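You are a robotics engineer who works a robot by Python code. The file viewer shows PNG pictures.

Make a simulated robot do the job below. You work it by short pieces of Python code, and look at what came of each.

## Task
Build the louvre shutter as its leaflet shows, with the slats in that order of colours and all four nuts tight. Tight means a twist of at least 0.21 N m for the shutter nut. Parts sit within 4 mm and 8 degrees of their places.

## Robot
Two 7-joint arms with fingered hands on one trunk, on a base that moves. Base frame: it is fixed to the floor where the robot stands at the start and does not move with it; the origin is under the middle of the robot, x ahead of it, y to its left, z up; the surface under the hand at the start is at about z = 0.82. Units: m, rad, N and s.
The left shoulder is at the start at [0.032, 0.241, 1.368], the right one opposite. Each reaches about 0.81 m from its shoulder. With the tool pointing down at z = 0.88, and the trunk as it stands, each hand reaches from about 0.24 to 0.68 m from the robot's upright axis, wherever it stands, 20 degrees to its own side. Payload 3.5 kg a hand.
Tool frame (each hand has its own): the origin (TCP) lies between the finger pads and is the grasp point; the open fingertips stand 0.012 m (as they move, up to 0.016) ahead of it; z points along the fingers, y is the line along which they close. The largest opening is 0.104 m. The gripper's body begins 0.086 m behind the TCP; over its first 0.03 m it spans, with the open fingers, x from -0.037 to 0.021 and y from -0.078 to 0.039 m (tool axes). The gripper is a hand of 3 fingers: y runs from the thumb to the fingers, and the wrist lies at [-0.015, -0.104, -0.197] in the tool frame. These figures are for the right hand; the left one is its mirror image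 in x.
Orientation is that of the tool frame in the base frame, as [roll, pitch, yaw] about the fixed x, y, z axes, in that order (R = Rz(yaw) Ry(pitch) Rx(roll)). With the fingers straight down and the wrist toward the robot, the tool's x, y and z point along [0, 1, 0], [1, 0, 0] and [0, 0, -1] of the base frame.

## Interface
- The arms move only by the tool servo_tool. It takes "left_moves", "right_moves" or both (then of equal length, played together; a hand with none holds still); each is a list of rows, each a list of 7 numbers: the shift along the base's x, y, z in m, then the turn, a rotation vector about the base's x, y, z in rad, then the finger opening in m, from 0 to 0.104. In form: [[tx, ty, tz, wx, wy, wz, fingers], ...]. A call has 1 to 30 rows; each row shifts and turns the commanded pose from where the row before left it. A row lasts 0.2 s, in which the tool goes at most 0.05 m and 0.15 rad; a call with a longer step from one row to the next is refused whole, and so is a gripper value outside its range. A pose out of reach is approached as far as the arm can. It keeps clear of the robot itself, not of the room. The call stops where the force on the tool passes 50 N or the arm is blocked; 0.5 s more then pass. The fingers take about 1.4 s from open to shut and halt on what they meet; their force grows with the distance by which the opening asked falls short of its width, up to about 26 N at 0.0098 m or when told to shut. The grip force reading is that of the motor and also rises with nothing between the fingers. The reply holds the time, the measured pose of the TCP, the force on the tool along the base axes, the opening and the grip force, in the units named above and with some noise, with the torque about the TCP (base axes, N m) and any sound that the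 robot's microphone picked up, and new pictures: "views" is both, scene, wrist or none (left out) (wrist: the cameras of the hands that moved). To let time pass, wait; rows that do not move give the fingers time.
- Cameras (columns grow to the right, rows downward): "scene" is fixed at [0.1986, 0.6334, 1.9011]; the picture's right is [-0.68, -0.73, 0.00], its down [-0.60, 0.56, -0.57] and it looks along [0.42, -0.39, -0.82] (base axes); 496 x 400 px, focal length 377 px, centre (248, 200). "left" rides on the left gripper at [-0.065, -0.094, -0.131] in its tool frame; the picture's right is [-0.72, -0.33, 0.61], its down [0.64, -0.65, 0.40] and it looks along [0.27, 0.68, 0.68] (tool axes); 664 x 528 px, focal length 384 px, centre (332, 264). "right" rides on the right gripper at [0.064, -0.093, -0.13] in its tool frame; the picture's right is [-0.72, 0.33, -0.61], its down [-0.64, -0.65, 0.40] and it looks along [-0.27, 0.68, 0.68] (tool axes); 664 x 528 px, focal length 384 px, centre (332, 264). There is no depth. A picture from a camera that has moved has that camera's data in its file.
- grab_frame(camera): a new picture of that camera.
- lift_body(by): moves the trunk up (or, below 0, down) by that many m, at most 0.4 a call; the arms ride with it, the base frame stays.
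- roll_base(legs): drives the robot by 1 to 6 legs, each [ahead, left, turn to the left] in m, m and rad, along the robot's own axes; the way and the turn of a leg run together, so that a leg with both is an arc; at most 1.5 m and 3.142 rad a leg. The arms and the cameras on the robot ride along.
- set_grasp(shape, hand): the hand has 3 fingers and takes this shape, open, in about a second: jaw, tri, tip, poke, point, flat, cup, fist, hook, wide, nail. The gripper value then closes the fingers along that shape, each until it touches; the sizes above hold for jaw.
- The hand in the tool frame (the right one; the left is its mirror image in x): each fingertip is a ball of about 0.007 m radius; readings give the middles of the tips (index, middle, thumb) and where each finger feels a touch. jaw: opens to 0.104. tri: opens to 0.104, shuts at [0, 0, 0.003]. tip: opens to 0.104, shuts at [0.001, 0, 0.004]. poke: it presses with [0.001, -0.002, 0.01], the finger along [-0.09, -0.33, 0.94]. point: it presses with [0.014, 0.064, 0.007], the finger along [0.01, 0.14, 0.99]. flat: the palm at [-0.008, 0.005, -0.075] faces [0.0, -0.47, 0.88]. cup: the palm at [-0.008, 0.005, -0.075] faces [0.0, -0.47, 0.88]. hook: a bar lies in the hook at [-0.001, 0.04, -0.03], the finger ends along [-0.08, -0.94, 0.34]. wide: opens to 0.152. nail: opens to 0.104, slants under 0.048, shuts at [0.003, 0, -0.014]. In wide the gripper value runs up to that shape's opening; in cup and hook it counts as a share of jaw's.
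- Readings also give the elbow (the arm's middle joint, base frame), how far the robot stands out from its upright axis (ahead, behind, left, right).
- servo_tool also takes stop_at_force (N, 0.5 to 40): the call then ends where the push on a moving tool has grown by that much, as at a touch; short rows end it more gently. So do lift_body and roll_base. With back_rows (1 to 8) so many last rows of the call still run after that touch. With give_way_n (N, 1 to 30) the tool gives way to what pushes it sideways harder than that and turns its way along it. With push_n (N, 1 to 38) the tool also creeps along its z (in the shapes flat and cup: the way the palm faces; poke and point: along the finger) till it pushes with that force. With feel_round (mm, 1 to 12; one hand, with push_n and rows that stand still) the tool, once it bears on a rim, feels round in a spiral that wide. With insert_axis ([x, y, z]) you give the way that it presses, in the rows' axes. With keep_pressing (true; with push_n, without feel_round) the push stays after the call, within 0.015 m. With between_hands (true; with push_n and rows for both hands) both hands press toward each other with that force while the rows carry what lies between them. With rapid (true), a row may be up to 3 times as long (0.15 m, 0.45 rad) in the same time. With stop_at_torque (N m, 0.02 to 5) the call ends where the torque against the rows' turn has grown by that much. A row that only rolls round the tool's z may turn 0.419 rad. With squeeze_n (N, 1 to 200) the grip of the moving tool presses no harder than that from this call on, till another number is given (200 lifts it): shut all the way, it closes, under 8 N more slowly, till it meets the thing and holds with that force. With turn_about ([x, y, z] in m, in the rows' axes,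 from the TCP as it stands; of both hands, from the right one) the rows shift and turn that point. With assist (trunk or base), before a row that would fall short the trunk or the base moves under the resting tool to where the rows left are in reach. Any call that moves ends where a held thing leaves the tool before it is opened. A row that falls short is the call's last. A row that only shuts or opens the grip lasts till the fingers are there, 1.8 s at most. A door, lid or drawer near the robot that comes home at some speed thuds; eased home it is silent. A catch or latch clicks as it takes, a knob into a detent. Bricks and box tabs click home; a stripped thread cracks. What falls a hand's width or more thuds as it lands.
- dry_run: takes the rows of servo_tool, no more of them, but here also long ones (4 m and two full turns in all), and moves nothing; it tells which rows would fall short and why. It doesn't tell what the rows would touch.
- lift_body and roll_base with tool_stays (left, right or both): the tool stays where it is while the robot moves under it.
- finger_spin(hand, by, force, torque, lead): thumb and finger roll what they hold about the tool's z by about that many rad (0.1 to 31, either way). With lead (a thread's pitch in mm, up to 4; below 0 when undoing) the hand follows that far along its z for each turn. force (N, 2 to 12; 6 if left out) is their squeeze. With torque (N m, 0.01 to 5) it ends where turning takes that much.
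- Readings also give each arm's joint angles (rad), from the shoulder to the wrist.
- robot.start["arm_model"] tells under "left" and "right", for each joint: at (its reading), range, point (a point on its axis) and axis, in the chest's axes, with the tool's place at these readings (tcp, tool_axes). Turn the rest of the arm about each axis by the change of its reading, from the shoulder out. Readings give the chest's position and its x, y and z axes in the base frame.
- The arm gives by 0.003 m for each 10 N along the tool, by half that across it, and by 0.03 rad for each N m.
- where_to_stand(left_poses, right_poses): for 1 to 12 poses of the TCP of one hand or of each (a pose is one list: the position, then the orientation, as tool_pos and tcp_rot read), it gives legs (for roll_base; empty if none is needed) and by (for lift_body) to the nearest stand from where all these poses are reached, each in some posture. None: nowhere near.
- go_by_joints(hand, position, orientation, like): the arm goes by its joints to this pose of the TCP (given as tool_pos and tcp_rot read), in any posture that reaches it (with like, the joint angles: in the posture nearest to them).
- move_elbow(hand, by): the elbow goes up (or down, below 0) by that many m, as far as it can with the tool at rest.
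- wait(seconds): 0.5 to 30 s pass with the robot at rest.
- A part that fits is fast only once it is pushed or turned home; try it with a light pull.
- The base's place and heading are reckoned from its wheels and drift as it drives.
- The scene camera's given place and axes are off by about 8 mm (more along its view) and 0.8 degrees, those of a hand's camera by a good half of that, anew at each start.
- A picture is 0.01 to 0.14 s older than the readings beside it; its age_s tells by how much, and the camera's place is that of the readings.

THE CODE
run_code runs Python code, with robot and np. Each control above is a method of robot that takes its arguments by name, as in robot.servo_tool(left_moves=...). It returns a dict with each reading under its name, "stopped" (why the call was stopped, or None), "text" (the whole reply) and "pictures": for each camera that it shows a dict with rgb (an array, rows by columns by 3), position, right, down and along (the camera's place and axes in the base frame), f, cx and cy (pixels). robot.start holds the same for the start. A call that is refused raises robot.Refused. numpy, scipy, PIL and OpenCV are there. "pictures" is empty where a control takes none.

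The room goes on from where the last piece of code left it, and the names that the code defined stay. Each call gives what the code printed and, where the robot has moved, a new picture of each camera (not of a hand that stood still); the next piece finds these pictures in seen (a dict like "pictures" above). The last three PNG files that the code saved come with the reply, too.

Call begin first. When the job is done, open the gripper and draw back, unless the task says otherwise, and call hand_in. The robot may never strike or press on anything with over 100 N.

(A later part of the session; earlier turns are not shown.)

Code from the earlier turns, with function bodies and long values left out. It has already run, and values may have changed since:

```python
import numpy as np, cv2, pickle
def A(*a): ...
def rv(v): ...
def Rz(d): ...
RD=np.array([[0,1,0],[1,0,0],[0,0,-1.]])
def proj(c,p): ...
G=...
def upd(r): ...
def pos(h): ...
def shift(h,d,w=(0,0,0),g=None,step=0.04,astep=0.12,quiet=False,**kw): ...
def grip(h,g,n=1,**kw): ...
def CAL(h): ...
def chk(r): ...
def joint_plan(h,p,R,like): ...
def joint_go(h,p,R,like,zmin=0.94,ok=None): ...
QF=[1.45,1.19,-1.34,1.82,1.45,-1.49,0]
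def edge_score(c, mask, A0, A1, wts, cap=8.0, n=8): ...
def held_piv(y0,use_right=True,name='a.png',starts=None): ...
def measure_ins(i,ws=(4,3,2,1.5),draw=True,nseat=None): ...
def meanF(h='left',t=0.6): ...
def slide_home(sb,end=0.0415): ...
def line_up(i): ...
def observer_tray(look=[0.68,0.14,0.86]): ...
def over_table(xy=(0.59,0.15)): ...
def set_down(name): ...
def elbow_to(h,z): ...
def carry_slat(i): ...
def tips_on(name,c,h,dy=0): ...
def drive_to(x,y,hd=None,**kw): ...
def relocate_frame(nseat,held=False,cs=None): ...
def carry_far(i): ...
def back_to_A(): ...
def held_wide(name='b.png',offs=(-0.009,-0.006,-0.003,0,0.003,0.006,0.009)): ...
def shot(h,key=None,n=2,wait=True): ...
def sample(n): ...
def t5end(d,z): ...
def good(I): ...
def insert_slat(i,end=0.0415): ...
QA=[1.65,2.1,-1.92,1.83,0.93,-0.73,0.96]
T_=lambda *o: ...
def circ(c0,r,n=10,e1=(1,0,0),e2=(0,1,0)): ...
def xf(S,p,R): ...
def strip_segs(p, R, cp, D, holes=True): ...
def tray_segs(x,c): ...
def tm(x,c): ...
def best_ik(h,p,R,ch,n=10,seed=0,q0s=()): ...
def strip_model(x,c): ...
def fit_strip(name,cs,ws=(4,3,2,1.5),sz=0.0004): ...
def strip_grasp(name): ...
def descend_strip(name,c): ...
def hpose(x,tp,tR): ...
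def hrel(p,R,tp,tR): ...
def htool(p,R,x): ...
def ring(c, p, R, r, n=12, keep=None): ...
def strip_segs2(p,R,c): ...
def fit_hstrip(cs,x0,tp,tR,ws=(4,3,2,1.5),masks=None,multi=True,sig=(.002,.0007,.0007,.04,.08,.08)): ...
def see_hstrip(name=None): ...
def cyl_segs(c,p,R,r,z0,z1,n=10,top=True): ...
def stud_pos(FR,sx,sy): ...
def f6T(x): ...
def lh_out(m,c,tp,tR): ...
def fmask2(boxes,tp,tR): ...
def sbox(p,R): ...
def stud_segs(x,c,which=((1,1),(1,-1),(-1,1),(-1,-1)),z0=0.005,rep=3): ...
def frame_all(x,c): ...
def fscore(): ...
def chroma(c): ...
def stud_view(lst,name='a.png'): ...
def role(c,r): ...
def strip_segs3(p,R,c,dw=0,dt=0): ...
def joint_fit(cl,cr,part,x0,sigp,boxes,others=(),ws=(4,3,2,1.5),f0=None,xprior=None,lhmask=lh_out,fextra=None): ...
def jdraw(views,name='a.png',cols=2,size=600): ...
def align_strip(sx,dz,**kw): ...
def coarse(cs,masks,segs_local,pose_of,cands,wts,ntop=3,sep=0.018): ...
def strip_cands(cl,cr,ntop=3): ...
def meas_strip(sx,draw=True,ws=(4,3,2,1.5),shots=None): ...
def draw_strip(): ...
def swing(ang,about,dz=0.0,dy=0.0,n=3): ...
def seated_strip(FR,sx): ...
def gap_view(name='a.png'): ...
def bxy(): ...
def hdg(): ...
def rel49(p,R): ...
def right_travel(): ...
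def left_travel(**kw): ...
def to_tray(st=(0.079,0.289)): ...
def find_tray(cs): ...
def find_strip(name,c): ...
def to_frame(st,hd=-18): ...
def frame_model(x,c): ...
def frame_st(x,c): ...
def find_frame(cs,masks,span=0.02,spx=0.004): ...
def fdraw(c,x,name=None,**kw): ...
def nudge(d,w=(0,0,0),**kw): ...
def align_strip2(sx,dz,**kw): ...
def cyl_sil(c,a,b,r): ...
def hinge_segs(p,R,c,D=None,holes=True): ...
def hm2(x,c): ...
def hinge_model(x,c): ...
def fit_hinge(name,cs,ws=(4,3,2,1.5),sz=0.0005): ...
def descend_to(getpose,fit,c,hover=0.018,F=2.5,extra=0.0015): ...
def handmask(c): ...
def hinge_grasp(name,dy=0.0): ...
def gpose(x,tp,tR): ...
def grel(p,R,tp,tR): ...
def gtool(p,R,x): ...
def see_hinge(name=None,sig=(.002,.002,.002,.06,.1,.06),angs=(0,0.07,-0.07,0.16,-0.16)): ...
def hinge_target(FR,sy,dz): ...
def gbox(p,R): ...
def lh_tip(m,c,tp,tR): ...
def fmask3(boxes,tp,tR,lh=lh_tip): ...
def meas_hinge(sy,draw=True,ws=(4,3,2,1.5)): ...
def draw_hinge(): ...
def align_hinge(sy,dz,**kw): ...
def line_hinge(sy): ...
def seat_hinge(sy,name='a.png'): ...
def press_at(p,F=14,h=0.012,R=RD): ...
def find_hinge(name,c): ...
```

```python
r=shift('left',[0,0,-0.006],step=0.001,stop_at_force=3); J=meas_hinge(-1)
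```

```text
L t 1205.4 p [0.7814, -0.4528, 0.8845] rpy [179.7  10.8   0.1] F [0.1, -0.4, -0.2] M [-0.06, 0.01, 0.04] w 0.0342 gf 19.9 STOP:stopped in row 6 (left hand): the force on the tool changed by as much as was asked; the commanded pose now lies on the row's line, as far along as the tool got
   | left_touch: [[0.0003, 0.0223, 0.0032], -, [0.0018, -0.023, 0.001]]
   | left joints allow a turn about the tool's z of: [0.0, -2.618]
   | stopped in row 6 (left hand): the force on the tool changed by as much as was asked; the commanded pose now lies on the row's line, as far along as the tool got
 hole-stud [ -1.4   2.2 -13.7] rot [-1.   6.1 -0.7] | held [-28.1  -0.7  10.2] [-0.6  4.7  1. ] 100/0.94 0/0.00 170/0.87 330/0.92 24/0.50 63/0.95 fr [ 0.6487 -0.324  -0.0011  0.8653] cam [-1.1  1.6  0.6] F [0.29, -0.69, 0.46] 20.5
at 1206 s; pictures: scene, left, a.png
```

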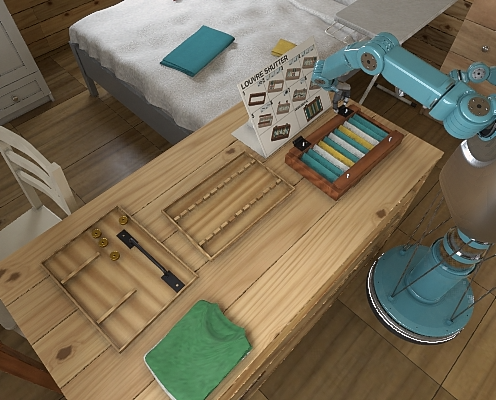

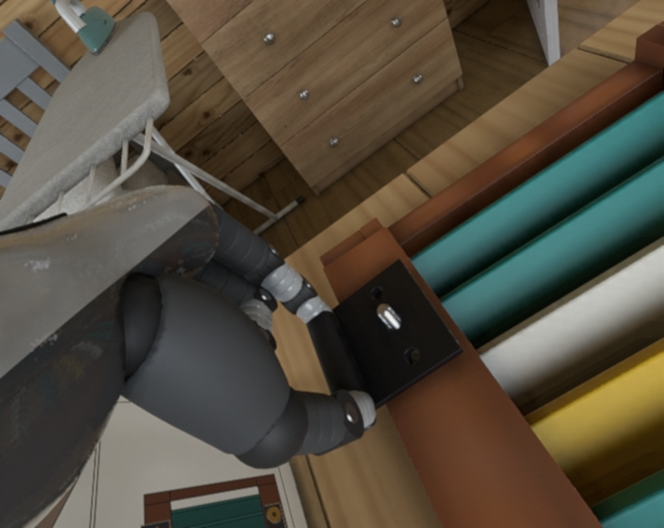

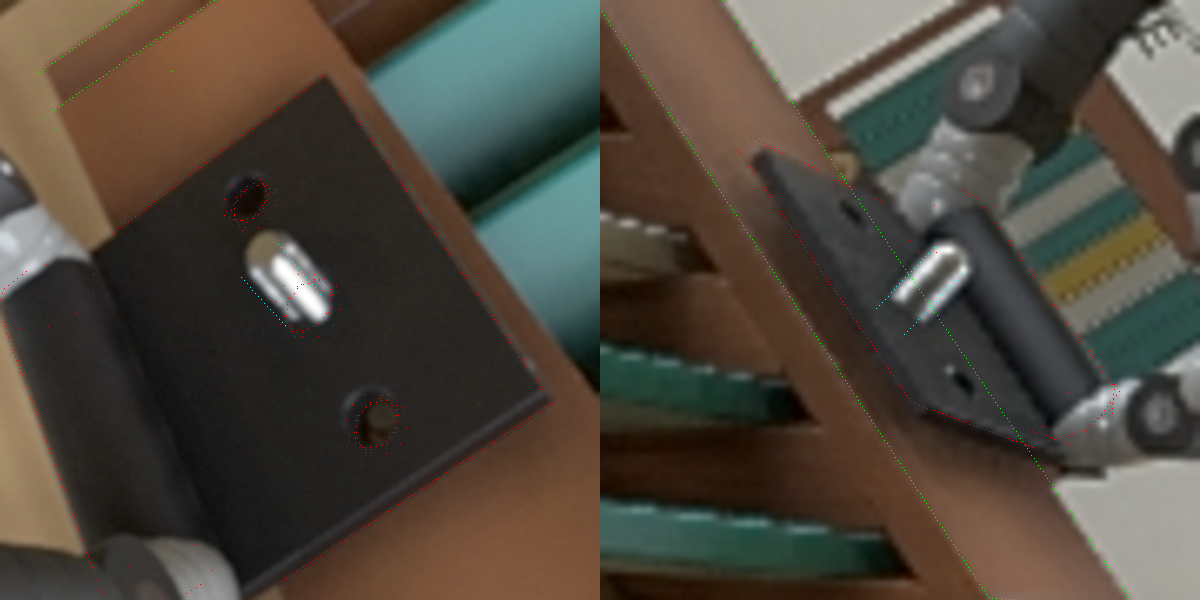

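```python
J=meas_hinge(-1,draw=False)
c=G.cl; ps,Rf=stud_pos(J['X'][:6],1,-1)
im=c['rgb'].astype(float); 
u,v=proj(c,J['p']); 
from PIL import Image
a=np.clip((im[int(v)-50:int(v)+50,int(u)-50:int(u)+50]/255)**0.55*255,0,255).astype(np.uint8)
c2=G.cr; u,v=proj(c2,J['p']); b=np.clip((c2['rgb'].astype(float)[int(v)-35:int(v)+35,int(u)-35:int(u)+35]/255)**0.6*255,0,255).astype(np.uint8)
Image.fromarray(np.hstack([cv2.resize(a,(700,700),interpolation=cv2.INTER_CUBIC),cv2.resize(b,(700,700),interpolation=cv2.INTER_CUBIC)])).save('a.png')
```

```text
hole-stud [ -1.5   2.1 -13.8] rot [-0.9  6.1 -0.3] | held [-28.3  -0.4  10.2] [-0.5  4.8  0.5] 100/0.94 0/0.00 168/0.89 329/0.93 24/0.50 63/0.95 fr [ 0.6487 -0.324  -0.0009  0.8653] cam [-1.2  1.5  0.6] F [0.88, -1.04, 0.12] 20.3
at 1206 s; pictures: scene, a.png
```

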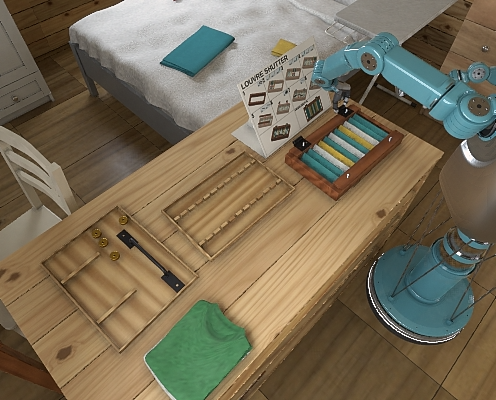

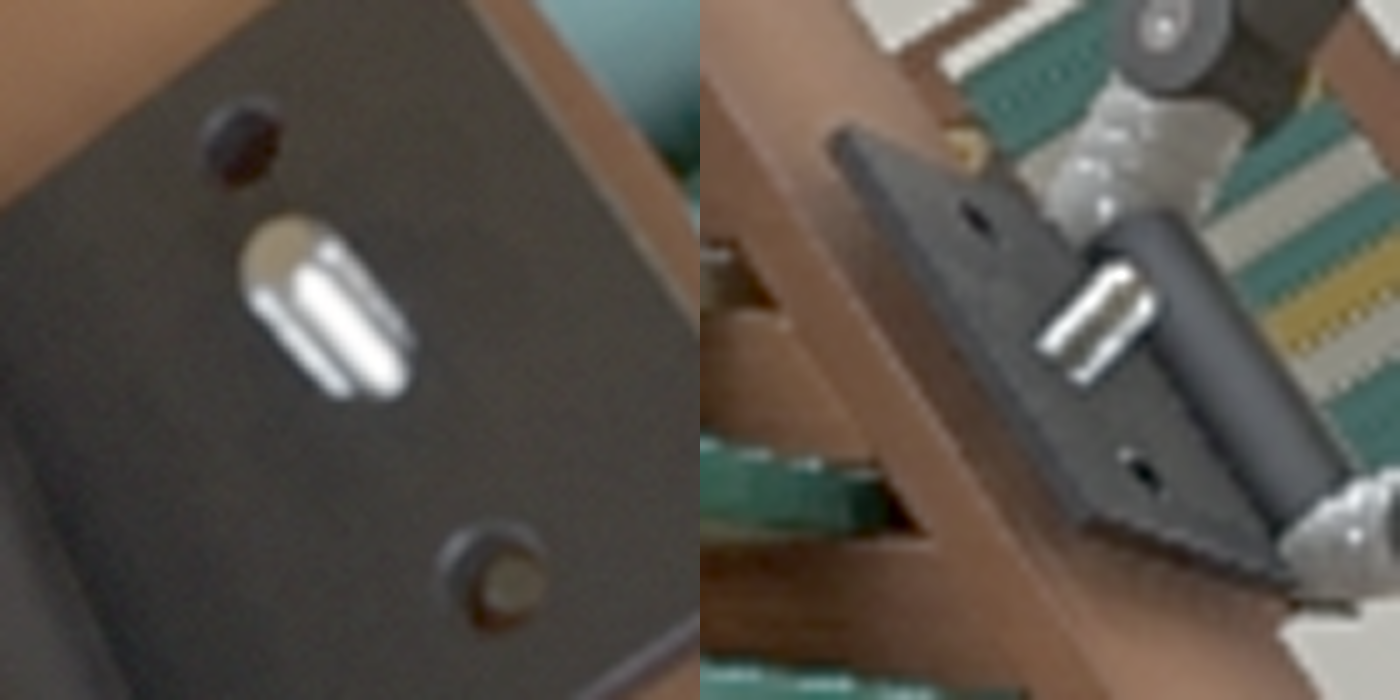

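```python
J=G.J; hp=J['p']; tp=J['tp']; w=A(0,-0.085,0)
d=hp+rv(w)@(tp-hp)-tp+A(0.0002,-0.0004,-0.0008); print(d)
r=shift('left',d,w,step=0.0006,astep=0.015,stop_at_force=4); J=meas_hinge(-1)
```

```text
[-0.0003 -0.0004  0.0017]
L t 1208.2 p [0.78, -0.4535, 0.8876] rpy [180.    6.1   0.1] F [0.4, 0.2, -1.5] M [0.01, 0.0, 0.0] w 0.0342 gf 20.0 
   | left_touch: [[0.0006, 0.022, 0.0016], -, [0.0005, -0.0231, 0.0006]]
   | left joints allow a turn about the tool's z of: [0.175, -2.793]
 hole-stud [ -0.5  -0.7 -16.9] rot [-0.1 -0.4  0.1] | held [-28.4  -0.7  10.8] [-0.3  6.5  0.4] 102/0.76 0/0.00 174/0.86 322/0.92 24/0.50 60/0.85 fr [ 0.648  -0.322  -0.0073  0.8668] cam [ 0.1 -0.4 -0.9] F [-0.29, 0.11, -0.37] 20.0
at 1209 s; pictures: scene, left, a.png
```

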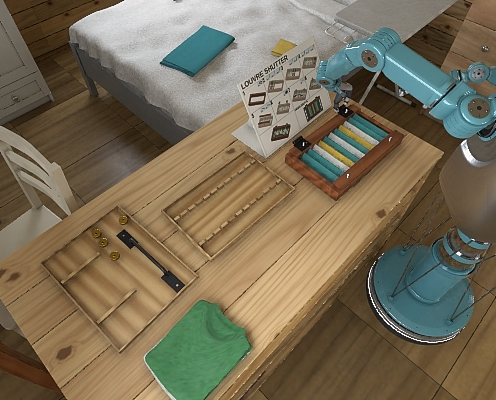

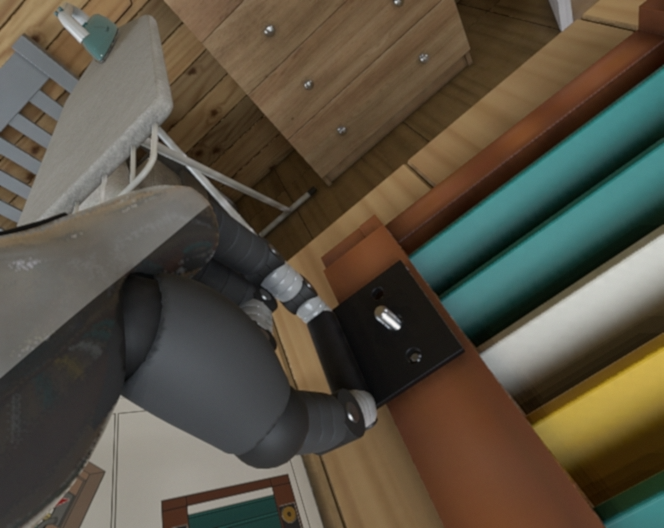

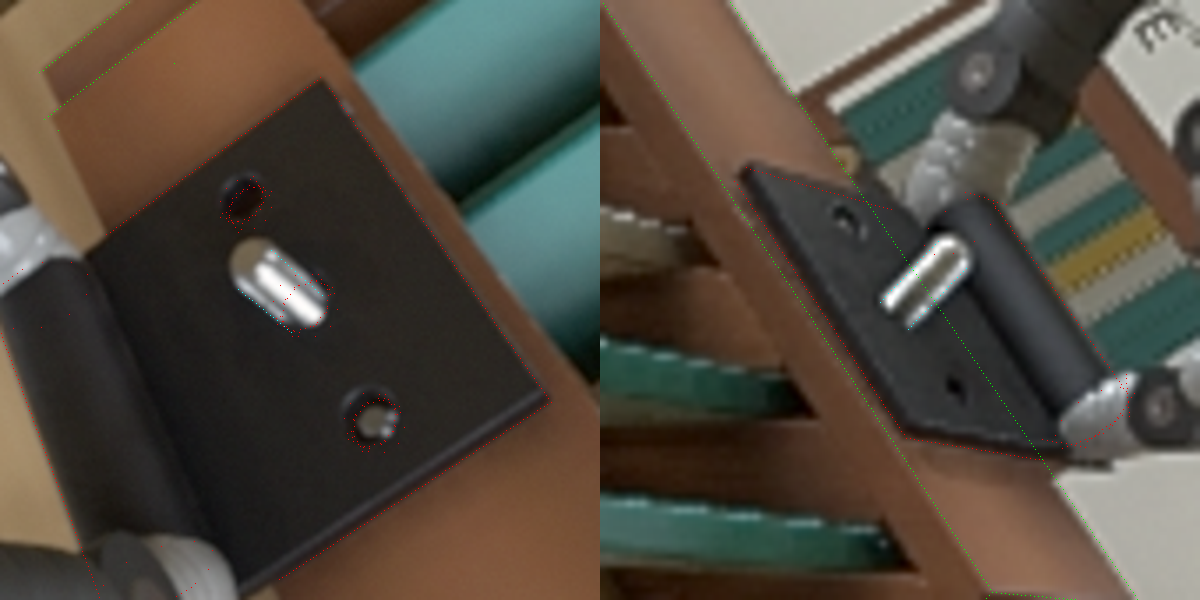

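```python
r=shift('left',[0,0,-0.002],step=0.0005,stop_at_force=2,quiet=True); print(r['stopped'],pos('left'))
grip('left',0.052); chk(shift('left',[0,0,0.045],step=0.008,quiet=True)); seat_hinge(-1)
```

```text
L t 1210.1 p [0.7799, -0.4535, 0.8873] rpy [179.9   6.1   0.1] F [-0.5, -0.2, 1.6] M [-0.06, 0.01, 0.01] w 0.0342 gf 19.3 STOP:stopped in row 4 (left hand): the force on the tool changed by as much as was asked; the commanded pose now lies on the row's line, as far along as the tool got
   | left_touch: [[-0.0004, 0.0214, 0.0032], -, [0.0009, -0.0231, 0.0013]]
   | left joints allow a turn about the tool's z of: [0.175, -2.793]
   | stopped in row 4 (left hand): the force on the tool changed by as much as was asked; the commanded pose now lies on the row's line, as far along as the tool got
stopped in row 4 (left hand): the force on the tool changed by as much as was asked; the commanded pose now lies on the row's line, as far along as the tool got [ 0.7799 -0.4535  0.8873]
L t 1211.6 p [0.7798, -0.4535, 0.8871] rpy [180.    6.1   0.1] F [0.9, 0.2, -0.7] M [-0.01, -0.03, -0.02] w 0.0527 gf 0.1 
   | left_mean force: [0.44, -0.09, 0.52]
   | right_mean force: [0.07, -0.27, -0.12]
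   | left joints allow a turn about the tool's z of: [0.175, -2.793]
 seated hinge [-1.1 -0.7 11.4] [-1.5 -0.1 -0.1] ['84/0.80', '0/0.00', '183/1.00', '324/0.92', '24/0.50', '78/0.85']
at 1214 s; pictures: scene, left, a.png
```

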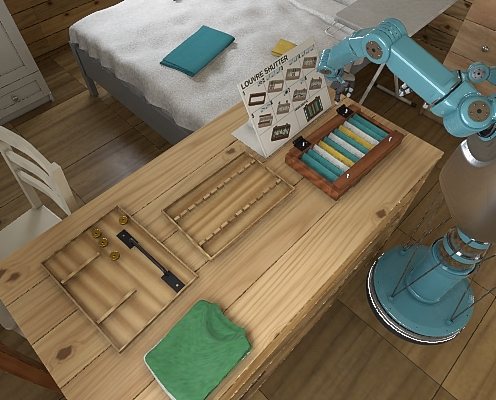

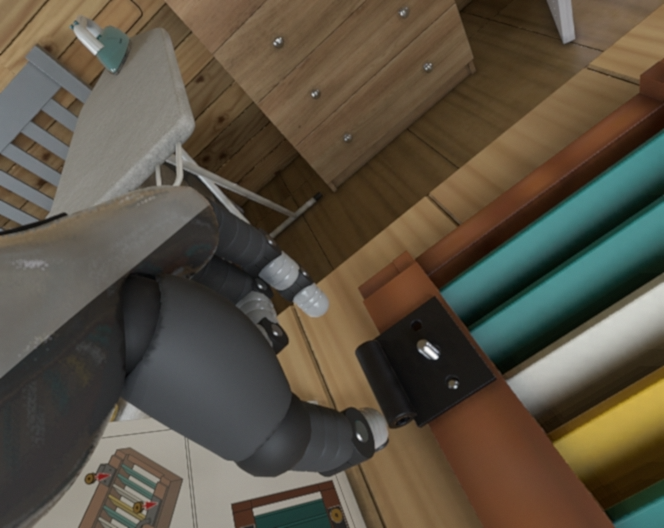

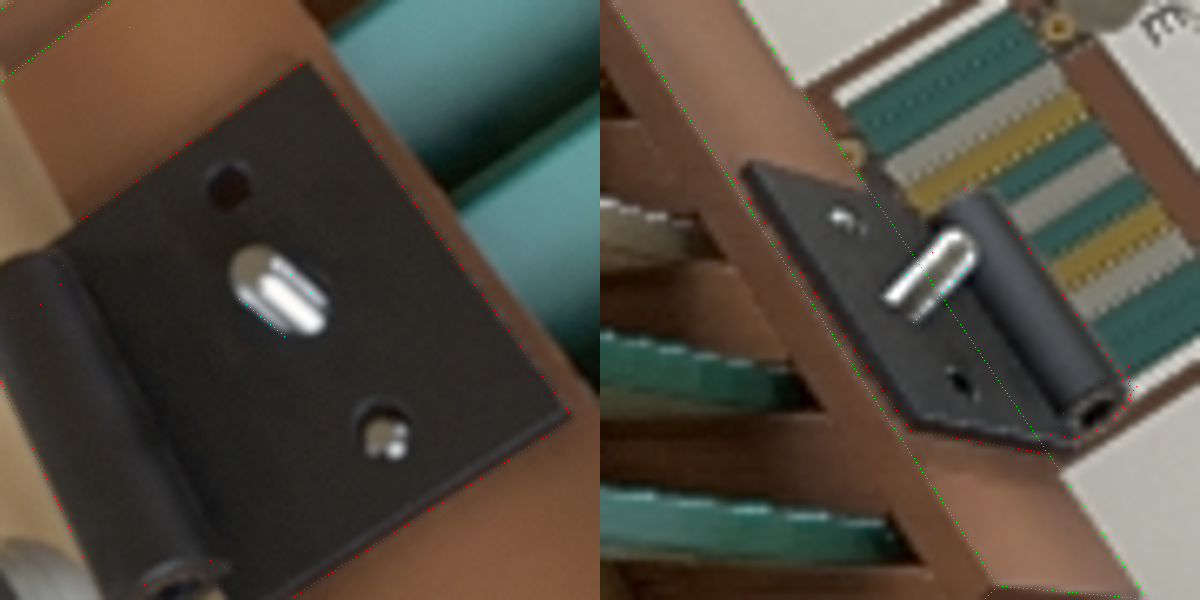

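```python
G.FR=G.J['X'][:len(G.FR)].copy() if False else G.FR
print(G.FR, G.J['X'][:6])
r=robot.set_grasp(shape='poke',hand='left'); upd(r); G.grip['left']=0.0
z=press_at(stud_pos(G.J['X'][:6],1,-1)[0]+[-0.009,-0.0135,0.011],F=12,R=Rz(-90)@RD); print(z)
seat_hinge(-1)
```

```text
[ 0.6478 -0.3222 -0.001   0.8663] [ 0.6485 -0.322  -0.0072  0.8663 -0.0012 -0.0008]
L t 1221.6 p [0.7468, -0.4665, 0.8885] rpy [179.7  -0.3  -0.2] F [-0.8, 0.4, 4.2] M [0.02, 0.03, 0.0] w 0.0001 gf 0.0 STOP:stopped in row 11 (left hand): the force on the tool changed by as much as was asked; the commanded pose now lies on the row's line, as far along as the tool got
   | left_touch: [[-0.0052, 0.0015, 0.0095], -, -]
   | left joints allow a turn about the tool's z of: [0.698, -2.967]
   | stopped in row 11 (left hand): the force on the tool changed by as much as was asked; the commanded pose now lies on the row's line, as far along as the tool got
0.8885
 seated hinge [-2.  -0.8 11.9] [-0.4  0.3 -0.1] ['115/0.56', '0/0.00', '159/1.00', '324/0.92', '24/0.50', '78/1.00']
at 1223 s; pictures: scene, left, a.png
```

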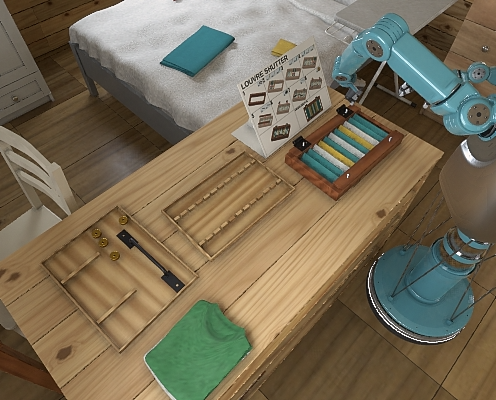

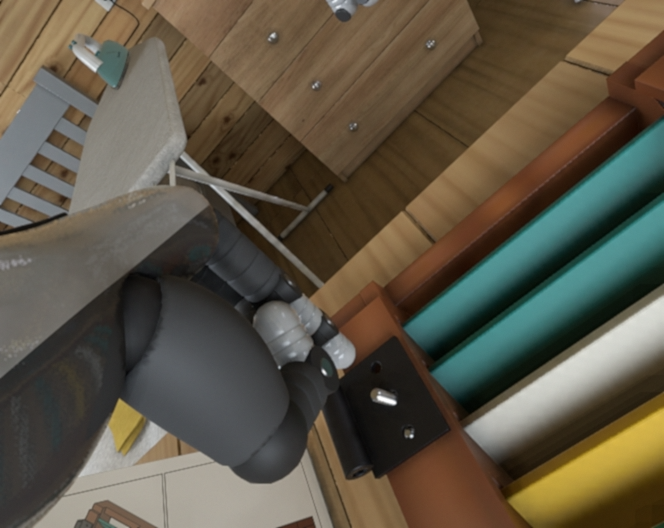

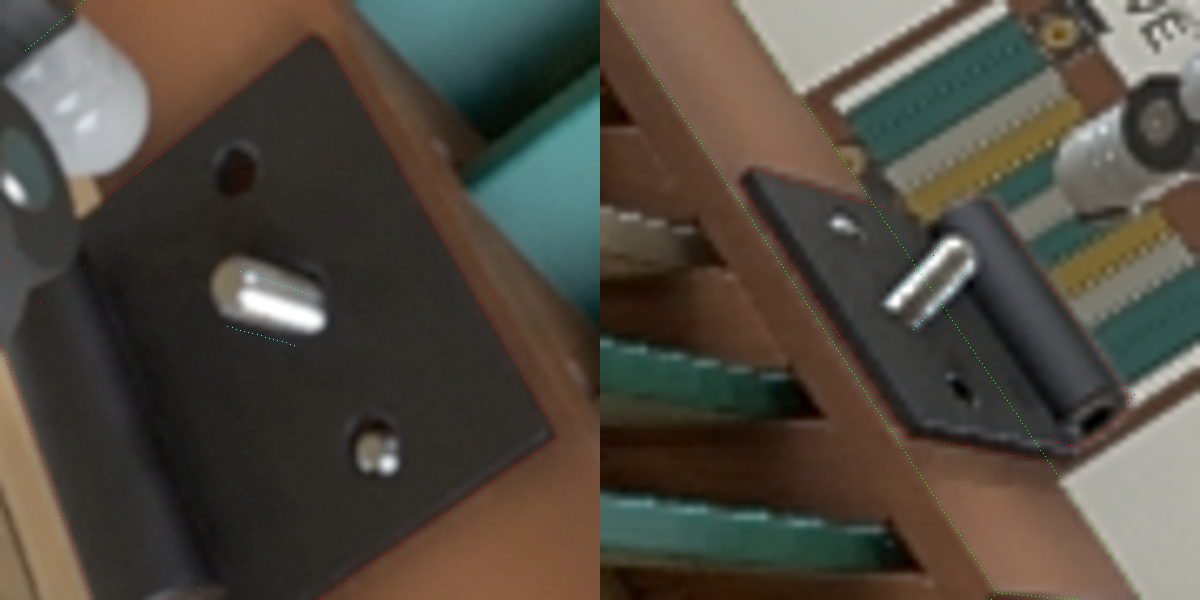

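```python
G.covers=lambda: [gbox(*hinge_target(np.r_[G.FR,0,0],s,0.011)) for s in (1,-1)]
G.studz[(1,-1)]=0.013
chk(shift('left',[-0.04,0,0.06],step=0.02,quiet=True))
r=robot.set_grasp(shape='jaw',hand='left'); upd(r); G.grip['left']=0.104
def src(*names):
    import re,glob
    files=sorted(glob.glob('/workdir/runs/start0/lib*.py'),key=lambda f:int(re.sub(r'\D','',f.split('/')[-1]) or 0))
    for n in names:
        out=None
        for f in files:
            L=open(f).read().split('\n')
            for i,l in enumerate(L):
                if l.startswith('def '+n+'('):
                    j=i+1
                    while j<len(L) and (L[j].startswith(' ') or L[j]==''): j+=1
                    out='\n'.join(L[i:j]).rstrip()
        print(out)
src('to_tray','to_frame','left_travel','right_travel','joint_go','drive_to'); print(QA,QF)
```

```text
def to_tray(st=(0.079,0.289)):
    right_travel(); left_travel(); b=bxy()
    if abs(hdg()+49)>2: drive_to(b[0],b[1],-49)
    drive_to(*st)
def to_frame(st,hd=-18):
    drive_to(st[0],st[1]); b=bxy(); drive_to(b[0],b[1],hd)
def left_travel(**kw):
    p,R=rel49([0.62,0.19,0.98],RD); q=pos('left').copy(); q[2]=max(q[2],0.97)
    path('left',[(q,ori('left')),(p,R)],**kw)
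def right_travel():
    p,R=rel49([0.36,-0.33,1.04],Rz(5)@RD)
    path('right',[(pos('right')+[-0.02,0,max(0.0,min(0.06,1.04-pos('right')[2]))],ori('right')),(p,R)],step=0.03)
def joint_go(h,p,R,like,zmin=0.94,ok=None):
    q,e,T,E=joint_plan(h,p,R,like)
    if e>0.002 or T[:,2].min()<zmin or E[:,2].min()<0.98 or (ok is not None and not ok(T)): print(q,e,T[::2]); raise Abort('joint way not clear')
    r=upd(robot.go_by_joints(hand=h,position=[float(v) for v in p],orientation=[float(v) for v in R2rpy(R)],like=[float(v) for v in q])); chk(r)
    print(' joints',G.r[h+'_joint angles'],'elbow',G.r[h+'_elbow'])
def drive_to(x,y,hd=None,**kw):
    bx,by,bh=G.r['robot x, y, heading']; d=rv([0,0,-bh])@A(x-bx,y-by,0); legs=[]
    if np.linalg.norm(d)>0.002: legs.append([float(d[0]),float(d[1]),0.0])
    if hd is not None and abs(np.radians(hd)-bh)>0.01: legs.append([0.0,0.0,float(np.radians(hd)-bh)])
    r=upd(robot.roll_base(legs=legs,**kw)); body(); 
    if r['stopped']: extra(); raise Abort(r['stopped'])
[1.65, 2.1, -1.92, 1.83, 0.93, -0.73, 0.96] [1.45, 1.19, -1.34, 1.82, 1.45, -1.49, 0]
at 1226 s; pictures: scene, left
```

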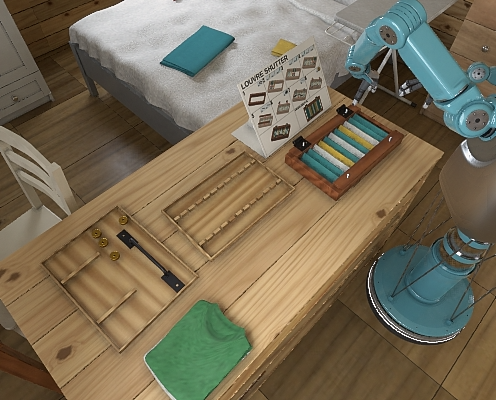

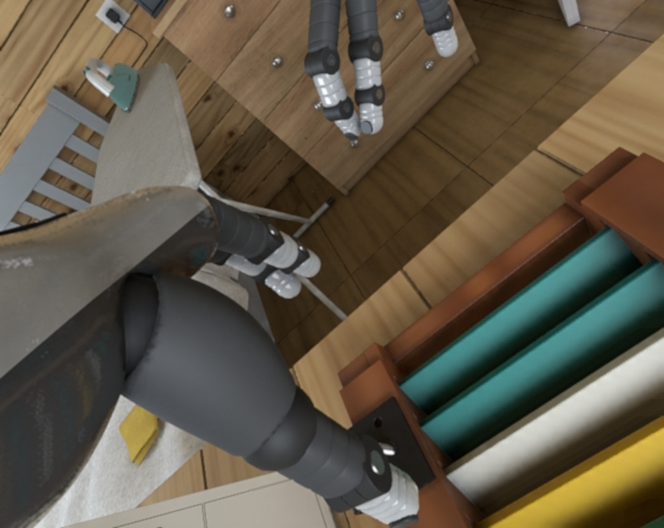

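```python
src('joint_fit','jdraw','efit','descend_to','box_edges','cyl_sil','ring')
```

```text
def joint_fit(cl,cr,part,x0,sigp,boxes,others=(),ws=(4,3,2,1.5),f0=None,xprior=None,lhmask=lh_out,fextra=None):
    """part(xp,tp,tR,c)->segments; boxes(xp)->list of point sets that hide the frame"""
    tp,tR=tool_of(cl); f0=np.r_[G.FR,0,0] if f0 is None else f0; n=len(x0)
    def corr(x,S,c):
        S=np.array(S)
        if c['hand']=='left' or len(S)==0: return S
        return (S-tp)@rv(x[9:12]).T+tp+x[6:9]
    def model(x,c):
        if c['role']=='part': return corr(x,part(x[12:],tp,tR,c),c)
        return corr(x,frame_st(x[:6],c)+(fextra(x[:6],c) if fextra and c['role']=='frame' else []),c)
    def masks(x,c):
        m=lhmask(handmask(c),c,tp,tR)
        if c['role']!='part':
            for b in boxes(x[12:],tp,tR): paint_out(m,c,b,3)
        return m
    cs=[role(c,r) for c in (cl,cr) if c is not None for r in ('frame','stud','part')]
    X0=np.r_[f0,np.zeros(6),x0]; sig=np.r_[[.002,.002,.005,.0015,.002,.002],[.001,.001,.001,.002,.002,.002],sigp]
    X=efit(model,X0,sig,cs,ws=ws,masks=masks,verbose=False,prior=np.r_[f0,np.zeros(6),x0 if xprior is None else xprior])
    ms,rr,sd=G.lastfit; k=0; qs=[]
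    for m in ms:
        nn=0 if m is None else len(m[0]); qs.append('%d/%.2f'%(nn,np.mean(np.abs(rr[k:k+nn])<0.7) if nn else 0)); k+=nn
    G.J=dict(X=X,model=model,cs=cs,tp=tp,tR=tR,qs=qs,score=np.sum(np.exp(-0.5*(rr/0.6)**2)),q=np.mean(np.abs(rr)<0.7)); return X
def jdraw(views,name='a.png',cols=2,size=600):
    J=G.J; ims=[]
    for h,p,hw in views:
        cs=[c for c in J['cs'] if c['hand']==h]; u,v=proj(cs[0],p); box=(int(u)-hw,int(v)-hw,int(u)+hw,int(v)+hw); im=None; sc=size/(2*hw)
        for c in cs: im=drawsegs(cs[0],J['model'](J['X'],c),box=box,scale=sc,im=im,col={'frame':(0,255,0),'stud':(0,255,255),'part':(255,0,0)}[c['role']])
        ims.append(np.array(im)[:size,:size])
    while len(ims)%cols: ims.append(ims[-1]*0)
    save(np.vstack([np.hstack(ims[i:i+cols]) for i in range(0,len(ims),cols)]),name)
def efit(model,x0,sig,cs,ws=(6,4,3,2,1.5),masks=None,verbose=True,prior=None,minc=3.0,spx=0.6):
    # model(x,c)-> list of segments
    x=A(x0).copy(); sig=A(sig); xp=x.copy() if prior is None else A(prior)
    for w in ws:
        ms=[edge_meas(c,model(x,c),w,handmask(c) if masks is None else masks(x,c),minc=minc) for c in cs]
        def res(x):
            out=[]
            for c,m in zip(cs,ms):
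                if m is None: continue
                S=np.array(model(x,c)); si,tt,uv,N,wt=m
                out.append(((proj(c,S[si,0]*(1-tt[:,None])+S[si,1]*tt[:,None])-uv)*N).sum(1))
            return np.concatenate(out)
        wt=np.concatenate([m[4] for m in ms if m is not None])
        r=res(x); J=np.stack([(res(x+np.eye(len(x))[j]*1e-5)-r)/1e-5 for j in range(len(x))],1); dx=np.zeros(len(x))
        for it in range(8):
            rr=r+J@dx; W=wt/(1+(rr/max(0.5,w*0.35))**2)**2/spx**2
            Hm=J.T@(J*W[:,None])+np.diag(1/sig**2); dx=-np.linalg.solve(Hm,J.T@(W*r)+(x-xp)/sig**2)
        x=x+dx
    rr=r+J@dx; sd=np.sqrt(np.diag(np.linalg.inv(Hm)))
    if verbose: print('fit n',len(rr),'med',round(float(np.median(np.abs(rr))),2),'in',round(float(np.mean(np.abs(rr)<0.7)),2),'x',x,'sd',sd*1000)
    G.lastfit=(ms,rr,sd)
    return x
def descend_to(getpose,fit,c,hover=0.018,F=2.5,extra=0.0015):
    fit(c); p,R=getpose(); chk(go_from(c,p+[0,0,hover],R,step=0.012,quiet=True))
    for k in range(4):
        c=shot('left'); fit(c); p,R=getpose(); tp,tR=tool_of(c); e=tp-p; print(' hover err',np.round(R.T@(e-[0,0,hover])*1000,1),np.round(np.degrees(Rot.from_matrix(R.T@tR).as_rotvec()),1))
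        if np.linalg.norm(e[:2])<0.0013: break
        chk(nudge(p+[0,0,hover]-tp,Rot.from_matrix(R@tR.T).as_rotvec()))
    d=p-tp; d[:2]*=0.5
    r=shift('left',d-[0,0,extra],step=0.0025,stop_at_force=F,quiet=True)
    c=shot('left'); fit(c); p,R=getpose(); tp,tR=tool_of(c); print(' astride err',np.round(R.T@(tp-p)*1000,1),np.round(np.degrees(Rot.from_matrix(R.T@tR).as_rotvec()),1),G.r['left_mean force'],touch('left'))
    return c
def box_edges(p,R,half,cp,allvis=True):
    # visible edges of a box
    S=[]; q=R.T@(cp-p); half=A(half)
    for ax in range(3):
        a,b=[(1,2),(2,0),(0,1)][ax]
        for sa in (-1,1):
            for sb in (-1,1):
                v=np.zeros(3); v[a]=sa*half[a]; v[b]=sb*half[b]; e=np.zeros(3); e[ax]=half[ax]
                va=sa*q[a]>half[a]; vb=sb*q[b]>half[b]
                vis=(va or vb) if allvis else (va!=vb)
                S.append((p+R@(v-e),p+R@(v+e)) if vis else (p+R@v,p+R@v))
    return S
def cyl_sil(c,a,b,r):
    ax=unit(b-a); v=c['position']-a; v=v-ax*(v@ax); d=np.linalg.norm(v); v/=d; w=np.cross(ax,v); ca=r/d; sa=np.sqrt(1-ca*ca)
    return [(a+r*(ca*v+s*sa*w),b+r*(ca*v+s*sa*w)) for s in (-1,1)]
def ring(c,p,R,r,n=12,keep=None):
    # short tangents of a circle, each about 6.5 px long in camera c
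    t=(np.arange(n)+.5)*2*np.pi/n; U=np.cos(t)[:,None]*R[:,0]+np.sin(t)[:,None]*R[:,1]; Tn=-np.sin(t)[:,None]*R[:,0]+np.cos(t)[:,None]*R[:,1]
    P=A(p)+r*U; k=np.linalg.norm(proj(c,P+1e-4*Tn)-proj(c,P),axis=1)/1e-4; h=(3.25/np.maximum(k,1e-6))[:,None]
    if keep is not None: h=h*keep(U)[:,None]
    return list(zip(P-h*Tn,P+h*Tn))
at 1226 s; pictures: none, as the robot has not moved
```

```python
src('meas_strip','align_strip','align_strip2','swing','hpose','hrel','htool','strip_grasp','descend_strip','frame_model','nudge','fmask2','lh_out')
```

```text
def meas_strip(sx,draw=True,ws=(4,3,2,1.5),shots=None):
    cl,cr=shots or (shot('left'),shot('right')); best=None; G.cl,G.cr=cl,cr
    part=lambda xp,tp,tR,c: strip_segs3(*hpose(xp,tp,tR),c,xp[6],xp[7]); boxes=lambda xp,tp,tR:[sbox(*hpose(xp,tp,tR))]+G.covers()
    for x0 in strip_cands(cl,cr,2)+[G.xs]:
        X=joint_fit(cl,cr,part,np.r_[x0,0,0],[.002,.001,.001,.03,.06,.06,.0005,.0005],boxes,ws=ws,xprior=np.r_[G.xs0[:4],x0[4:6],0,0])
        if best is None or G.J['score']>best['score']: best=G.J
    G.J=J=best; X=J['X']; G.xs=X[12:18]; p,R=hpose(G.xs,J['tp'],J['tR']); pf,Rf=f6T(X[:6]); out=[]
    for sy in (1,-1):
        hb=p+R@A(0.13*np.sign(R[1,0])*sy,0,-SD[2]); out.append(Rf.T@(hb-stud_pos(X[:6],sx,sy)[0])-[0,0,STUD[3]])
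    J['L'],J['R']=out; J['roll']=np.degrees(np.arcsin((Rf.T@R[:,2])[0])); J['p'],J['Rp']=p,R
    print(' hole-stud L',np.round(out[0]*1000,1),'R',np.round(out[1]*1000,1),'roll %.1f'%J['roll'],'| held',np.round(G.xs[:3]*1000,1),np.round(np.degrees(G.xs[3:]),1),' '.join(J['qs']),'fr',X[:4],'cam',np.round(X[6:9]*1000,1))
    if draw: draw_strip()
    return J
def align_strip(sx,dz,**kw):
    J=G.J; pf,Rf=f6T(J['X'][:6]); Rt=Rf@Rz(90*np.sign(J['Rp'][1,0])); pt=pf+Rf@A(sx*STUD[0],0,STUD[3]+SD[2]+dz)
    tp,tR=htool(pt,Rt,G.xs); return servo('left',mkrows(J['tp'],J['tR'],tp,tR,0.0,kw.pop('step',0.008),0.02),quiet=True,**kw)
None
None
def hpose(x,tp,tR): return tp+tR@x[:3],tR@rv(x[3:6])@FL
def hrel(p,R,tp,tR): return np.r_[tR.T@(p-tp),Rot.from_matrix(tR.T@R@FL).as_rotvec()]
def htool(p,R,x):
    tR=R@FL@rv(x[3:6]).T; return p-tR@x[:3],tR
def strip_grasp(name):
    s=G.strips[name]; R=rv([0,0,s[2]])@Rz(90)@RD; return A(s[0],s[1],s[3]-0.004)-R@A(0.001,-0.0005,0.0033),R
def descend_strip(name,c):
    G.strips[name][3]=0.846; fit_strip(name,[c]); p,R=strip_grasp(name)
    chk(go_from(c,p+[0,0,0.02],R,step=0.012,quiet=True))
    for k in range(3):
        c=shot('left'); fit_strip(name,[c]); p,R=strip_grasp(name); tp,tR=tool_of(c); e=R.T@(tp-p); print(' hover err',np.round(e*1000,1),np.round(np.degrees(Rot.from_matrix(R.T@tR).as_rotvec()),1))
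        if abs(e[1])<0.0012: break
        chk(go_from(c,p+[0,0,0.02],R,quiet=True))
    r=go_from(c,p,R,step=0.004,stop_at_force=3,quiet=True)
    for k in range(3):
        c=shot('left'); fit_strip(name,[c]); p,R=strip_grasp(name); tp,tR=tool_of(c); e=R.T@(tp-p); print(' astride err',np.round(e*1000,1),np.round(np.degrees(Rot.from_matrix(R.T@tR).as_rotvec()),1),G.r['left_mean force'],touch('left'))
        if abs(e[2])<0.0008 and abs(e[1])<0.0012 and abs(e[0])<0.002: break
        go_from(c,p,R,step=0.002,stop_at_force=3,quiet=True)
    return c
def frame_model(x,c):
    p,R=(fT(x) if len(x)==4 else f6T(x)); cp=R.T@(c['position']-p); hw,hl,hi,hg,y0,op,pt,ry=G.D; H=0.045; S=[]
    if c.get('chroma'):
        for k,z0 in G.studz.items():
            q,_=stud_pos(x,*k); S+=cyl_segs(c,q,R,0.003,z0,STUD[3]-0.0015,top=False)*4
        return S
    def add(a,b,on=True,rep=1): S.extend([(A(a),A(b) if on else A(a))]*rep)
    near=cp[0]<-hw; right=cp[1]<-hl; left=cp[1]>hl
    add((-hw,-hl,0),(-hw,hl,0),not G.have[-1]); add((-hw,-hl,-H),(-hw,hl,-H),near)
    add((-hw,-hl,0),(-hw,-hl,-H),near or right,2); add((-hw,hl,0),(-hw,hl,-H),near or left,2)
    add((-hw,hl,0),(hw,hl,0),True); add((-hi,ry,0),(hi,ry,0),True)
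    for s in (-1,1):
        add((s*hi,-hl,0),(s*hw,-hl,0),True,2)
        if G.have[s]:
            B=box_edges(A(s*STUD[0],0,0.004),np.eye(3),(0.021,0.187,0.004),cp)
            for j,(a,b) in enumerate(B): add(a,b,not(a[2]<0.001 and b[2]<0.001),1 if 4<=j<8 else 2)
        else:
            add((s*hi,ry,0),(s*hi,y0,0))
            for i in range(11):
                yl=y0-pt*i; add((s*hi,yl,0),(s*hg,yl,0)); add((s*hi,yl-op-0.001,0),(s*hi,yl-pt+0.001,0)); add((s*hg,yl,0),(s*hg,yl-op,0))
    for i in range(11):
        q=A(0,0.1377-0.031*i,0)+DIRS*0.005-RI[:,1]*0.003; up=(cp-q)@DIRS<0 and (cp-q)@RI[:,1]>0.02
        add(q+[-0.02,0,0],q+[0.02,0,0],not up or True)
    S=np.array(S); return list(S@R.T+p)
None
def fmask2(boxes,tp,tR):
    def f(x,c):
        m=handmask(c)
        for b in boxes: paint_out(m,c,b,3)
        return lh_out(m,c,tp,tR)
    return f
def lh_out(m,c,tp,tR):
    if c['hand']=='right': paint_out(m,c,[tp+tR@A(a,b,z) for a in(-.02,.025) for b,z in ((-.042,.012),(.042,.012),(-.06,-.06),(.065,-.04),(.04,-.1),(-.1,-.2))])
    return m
at 1226 s; pictures: none, as the robot has not moved
```

```python
right_travel()
chk(shift('left',[-0.05,0.03,0.04],step=0.025,quiet=True))
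p,R=rel49([0.62,0.19,1.0],RD); print(p,G.r['left_joint angles'])
q,e,T,E=joint_plan('left',p,R,QA); print(q,e); print(np.round(T[::2],3)); print(np.round(E[::2],3))
```

```text
[ 0.7238 -0.226   1.    ] [-0.108, 2.436, -0.548, 2.091, 0.475, 0.438, 1.199]
[ 1.224   2.1941 -1.4678  2.2362  0.9523 -0.8782  1.253 ] 3.3276207215566323e-16
[[ 0.656 -0.436  1.024]
 [ 0.692 -0.417  1.04 ]
 [ 0.721 -0.393  1.054]
 [ 0.744 -0.365  1.064]
 [ 0.76  -0.335  1.07 ]
 [ 0.768 -0.305  1.069]
 [ 0.77  -0.279  1.063]
 [ 0.765 -0.256  1.052]
 [ 0.756 -0.24   1.036]
 [ 0.742 -0.23   1.018]
 [ 0.724 -0.226  1.   ]]
[[ 0.531 -0.22   1.437]
 [ 0.516 -0.193  1.439]
 [ 0.501 -0.166  1.435]
 [ 0.487 -0.141  1.428]
 [ 0.473 -0.117  1.417]
 [ 0.462 -0.096  1.402]
 [ 0.452 -0.077  1.385]
 [ 0.444 -0.06   1.365]
 [ 0.438 -0.047  1.344]
 [ 0.435 -0.036  1.321]
 [ 0.433 -0.029  1.298]]
at 1230 s; pictures: scene, right, left
```

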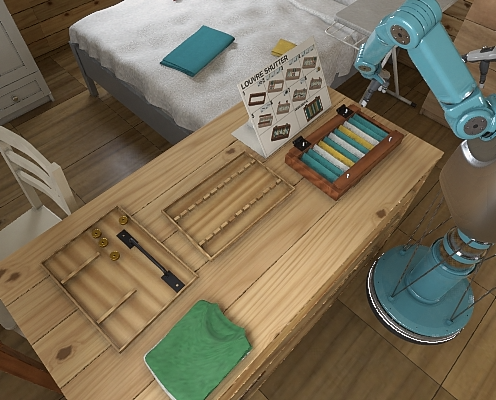

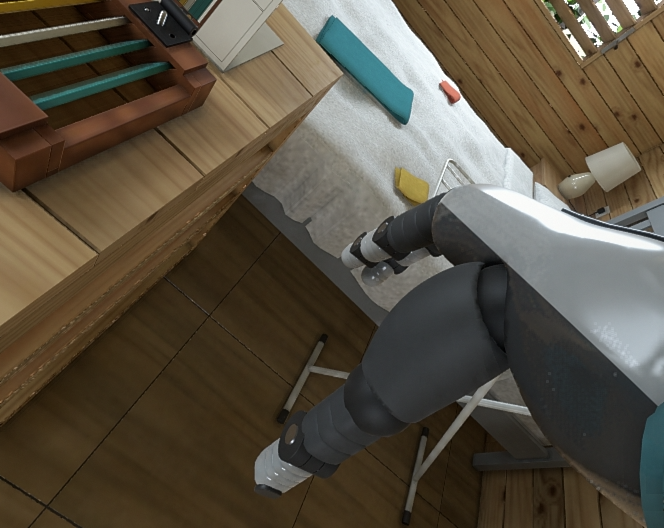

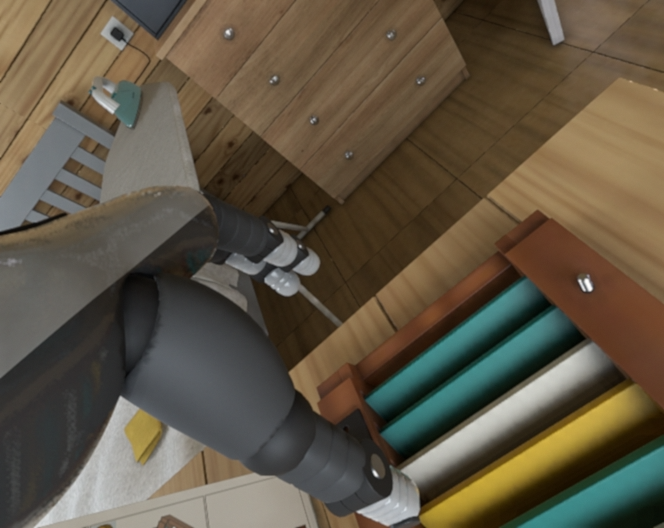

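```python
joint_go('left',p,R,QA)
drive_to(0.085,-0.42)
to_tray((0.077,0.289))
src('strip_segs3','strip_cands','see_hinge','campose','rel49','warp','top','zoom')
```

```text
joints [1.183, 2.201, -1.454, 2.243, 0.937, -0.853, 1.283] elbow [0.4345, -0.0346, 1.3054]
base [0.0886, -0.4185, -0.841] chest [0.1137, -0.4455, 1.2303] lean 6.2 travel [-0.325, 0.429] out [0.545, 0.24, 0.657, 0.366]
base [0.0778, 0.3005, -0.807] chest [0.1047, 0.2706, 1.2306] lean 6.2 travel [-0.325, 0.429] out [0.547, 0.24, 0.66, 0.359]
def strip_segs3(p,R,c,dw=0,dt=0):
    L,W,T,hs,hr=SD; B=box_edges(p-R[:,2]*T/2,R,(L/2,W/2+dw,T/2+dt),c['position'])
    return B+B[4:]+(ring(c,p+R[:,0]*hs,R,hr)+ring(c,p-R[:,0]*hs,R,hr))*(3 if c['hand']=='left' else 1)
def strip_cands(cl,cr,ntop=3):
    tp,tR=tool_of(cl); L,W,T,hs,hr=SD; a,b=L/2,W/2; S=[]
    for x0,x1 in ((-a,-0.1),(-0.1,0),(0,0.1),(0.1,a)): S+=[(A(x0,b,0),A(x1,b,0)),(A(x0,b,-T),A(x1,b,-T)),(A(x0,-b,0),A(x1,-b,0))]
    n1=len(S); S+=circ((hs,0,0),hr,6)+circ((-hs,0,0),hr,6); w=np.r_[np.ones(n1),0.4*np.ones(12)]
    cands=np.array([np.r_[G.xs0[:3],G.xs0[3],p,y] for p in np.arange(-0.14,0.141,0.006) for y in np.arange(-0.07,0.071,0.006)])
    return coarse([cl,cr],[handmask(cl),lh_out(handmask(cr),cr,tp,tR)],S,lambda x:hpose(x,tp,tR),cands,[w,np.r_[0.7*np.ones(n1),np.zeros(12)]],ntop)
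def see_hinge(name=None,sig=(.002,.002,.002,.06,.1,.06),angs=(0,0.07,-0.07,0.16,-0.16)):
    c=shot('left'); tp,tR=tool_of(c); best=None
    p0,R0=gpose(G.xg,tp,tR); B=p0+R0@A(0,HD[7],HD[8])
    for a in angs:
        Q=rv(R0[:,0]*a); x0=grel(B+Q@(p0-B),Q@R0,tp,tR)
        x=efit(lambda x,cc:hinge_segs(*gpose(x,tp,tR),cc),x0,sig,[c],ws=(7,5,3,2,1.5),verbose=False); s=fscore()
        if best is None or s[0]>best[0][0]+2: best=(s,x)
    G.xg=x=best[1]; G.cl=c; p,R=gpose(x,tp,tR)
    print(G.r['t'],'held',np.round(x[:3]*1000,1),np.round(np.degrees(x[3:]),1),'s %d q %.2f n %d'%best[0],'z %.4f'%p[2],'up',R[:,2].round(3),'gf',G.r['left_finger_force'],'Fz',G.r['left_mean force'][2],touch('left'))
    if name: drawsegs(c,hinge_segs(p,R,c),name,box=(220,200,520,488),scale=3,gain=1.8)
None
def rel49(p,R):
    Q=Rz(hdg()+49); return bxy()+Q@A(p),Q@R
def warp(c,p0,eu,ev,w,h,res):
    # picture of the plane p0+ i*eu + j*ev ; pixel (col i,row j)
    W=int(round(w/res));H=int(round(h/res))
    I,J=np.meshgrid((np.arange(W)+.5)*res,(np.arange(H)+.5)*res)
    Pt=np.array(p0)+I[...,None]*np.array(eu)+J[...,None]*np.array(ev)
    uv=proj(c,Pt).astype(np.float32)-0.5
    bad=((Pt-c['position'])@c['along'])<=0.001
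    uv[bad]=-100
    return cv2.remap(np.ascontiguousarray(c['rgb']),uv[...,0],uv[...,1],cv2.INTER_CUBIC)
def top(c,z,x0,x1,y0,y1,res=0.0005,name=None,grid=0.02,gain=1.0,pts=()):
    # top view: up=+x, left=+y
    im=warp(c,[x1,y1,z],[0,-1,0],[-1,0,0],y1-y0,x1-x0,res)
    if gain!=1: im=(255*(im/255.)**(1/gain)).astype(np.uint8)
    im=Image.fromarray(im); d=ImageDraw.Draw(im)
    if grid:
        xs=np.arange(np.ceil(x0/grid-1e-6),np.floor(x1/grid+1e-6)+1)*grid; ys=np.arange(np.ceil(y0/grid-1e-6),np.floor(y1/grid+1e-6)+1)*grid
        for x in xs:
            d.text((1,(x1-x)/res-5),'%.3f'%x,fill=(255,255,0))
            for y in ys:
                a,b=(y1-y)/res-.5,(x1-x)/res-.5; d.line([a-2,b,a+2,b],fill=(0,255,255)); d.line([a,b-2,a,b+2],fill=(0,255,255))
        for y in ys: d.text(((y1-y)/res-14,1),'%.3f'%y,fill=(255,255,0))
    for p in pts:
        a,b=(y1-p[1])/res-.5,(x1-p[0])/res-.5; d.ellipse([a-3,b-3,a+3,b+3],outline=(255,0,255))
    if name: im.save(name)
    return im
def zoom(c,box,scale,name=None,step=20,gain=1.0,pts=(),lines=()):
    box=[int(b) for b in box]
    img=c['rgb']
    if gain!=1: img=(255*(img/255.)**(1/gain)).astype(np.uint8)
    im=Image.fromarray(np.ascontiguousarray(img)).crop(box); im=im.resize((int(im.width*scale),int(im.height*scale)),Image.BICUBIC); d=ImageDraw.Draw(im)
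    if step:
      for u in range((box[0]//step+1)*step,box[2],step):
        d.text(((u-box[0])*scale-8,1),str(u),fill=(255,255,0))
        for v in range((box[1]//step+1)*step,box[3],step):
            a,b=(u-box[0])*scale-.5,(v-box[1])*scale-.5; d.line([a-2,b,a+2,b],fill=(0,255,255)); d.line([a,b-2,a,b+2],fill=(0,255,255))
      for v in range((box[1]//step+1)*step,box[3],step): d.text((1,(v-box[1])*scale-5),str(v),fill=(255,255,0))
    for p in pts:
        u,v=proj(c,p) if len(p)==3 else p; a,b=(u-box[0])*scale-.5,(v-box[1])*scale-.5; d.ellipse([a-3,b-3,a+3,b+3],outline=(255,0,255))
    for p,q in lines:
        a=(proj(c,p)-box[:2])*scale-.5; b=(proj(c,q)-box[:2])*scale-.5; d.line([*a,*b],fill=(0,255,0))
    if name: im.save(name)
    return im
at 1244 s; pictures: scene, right, left
```

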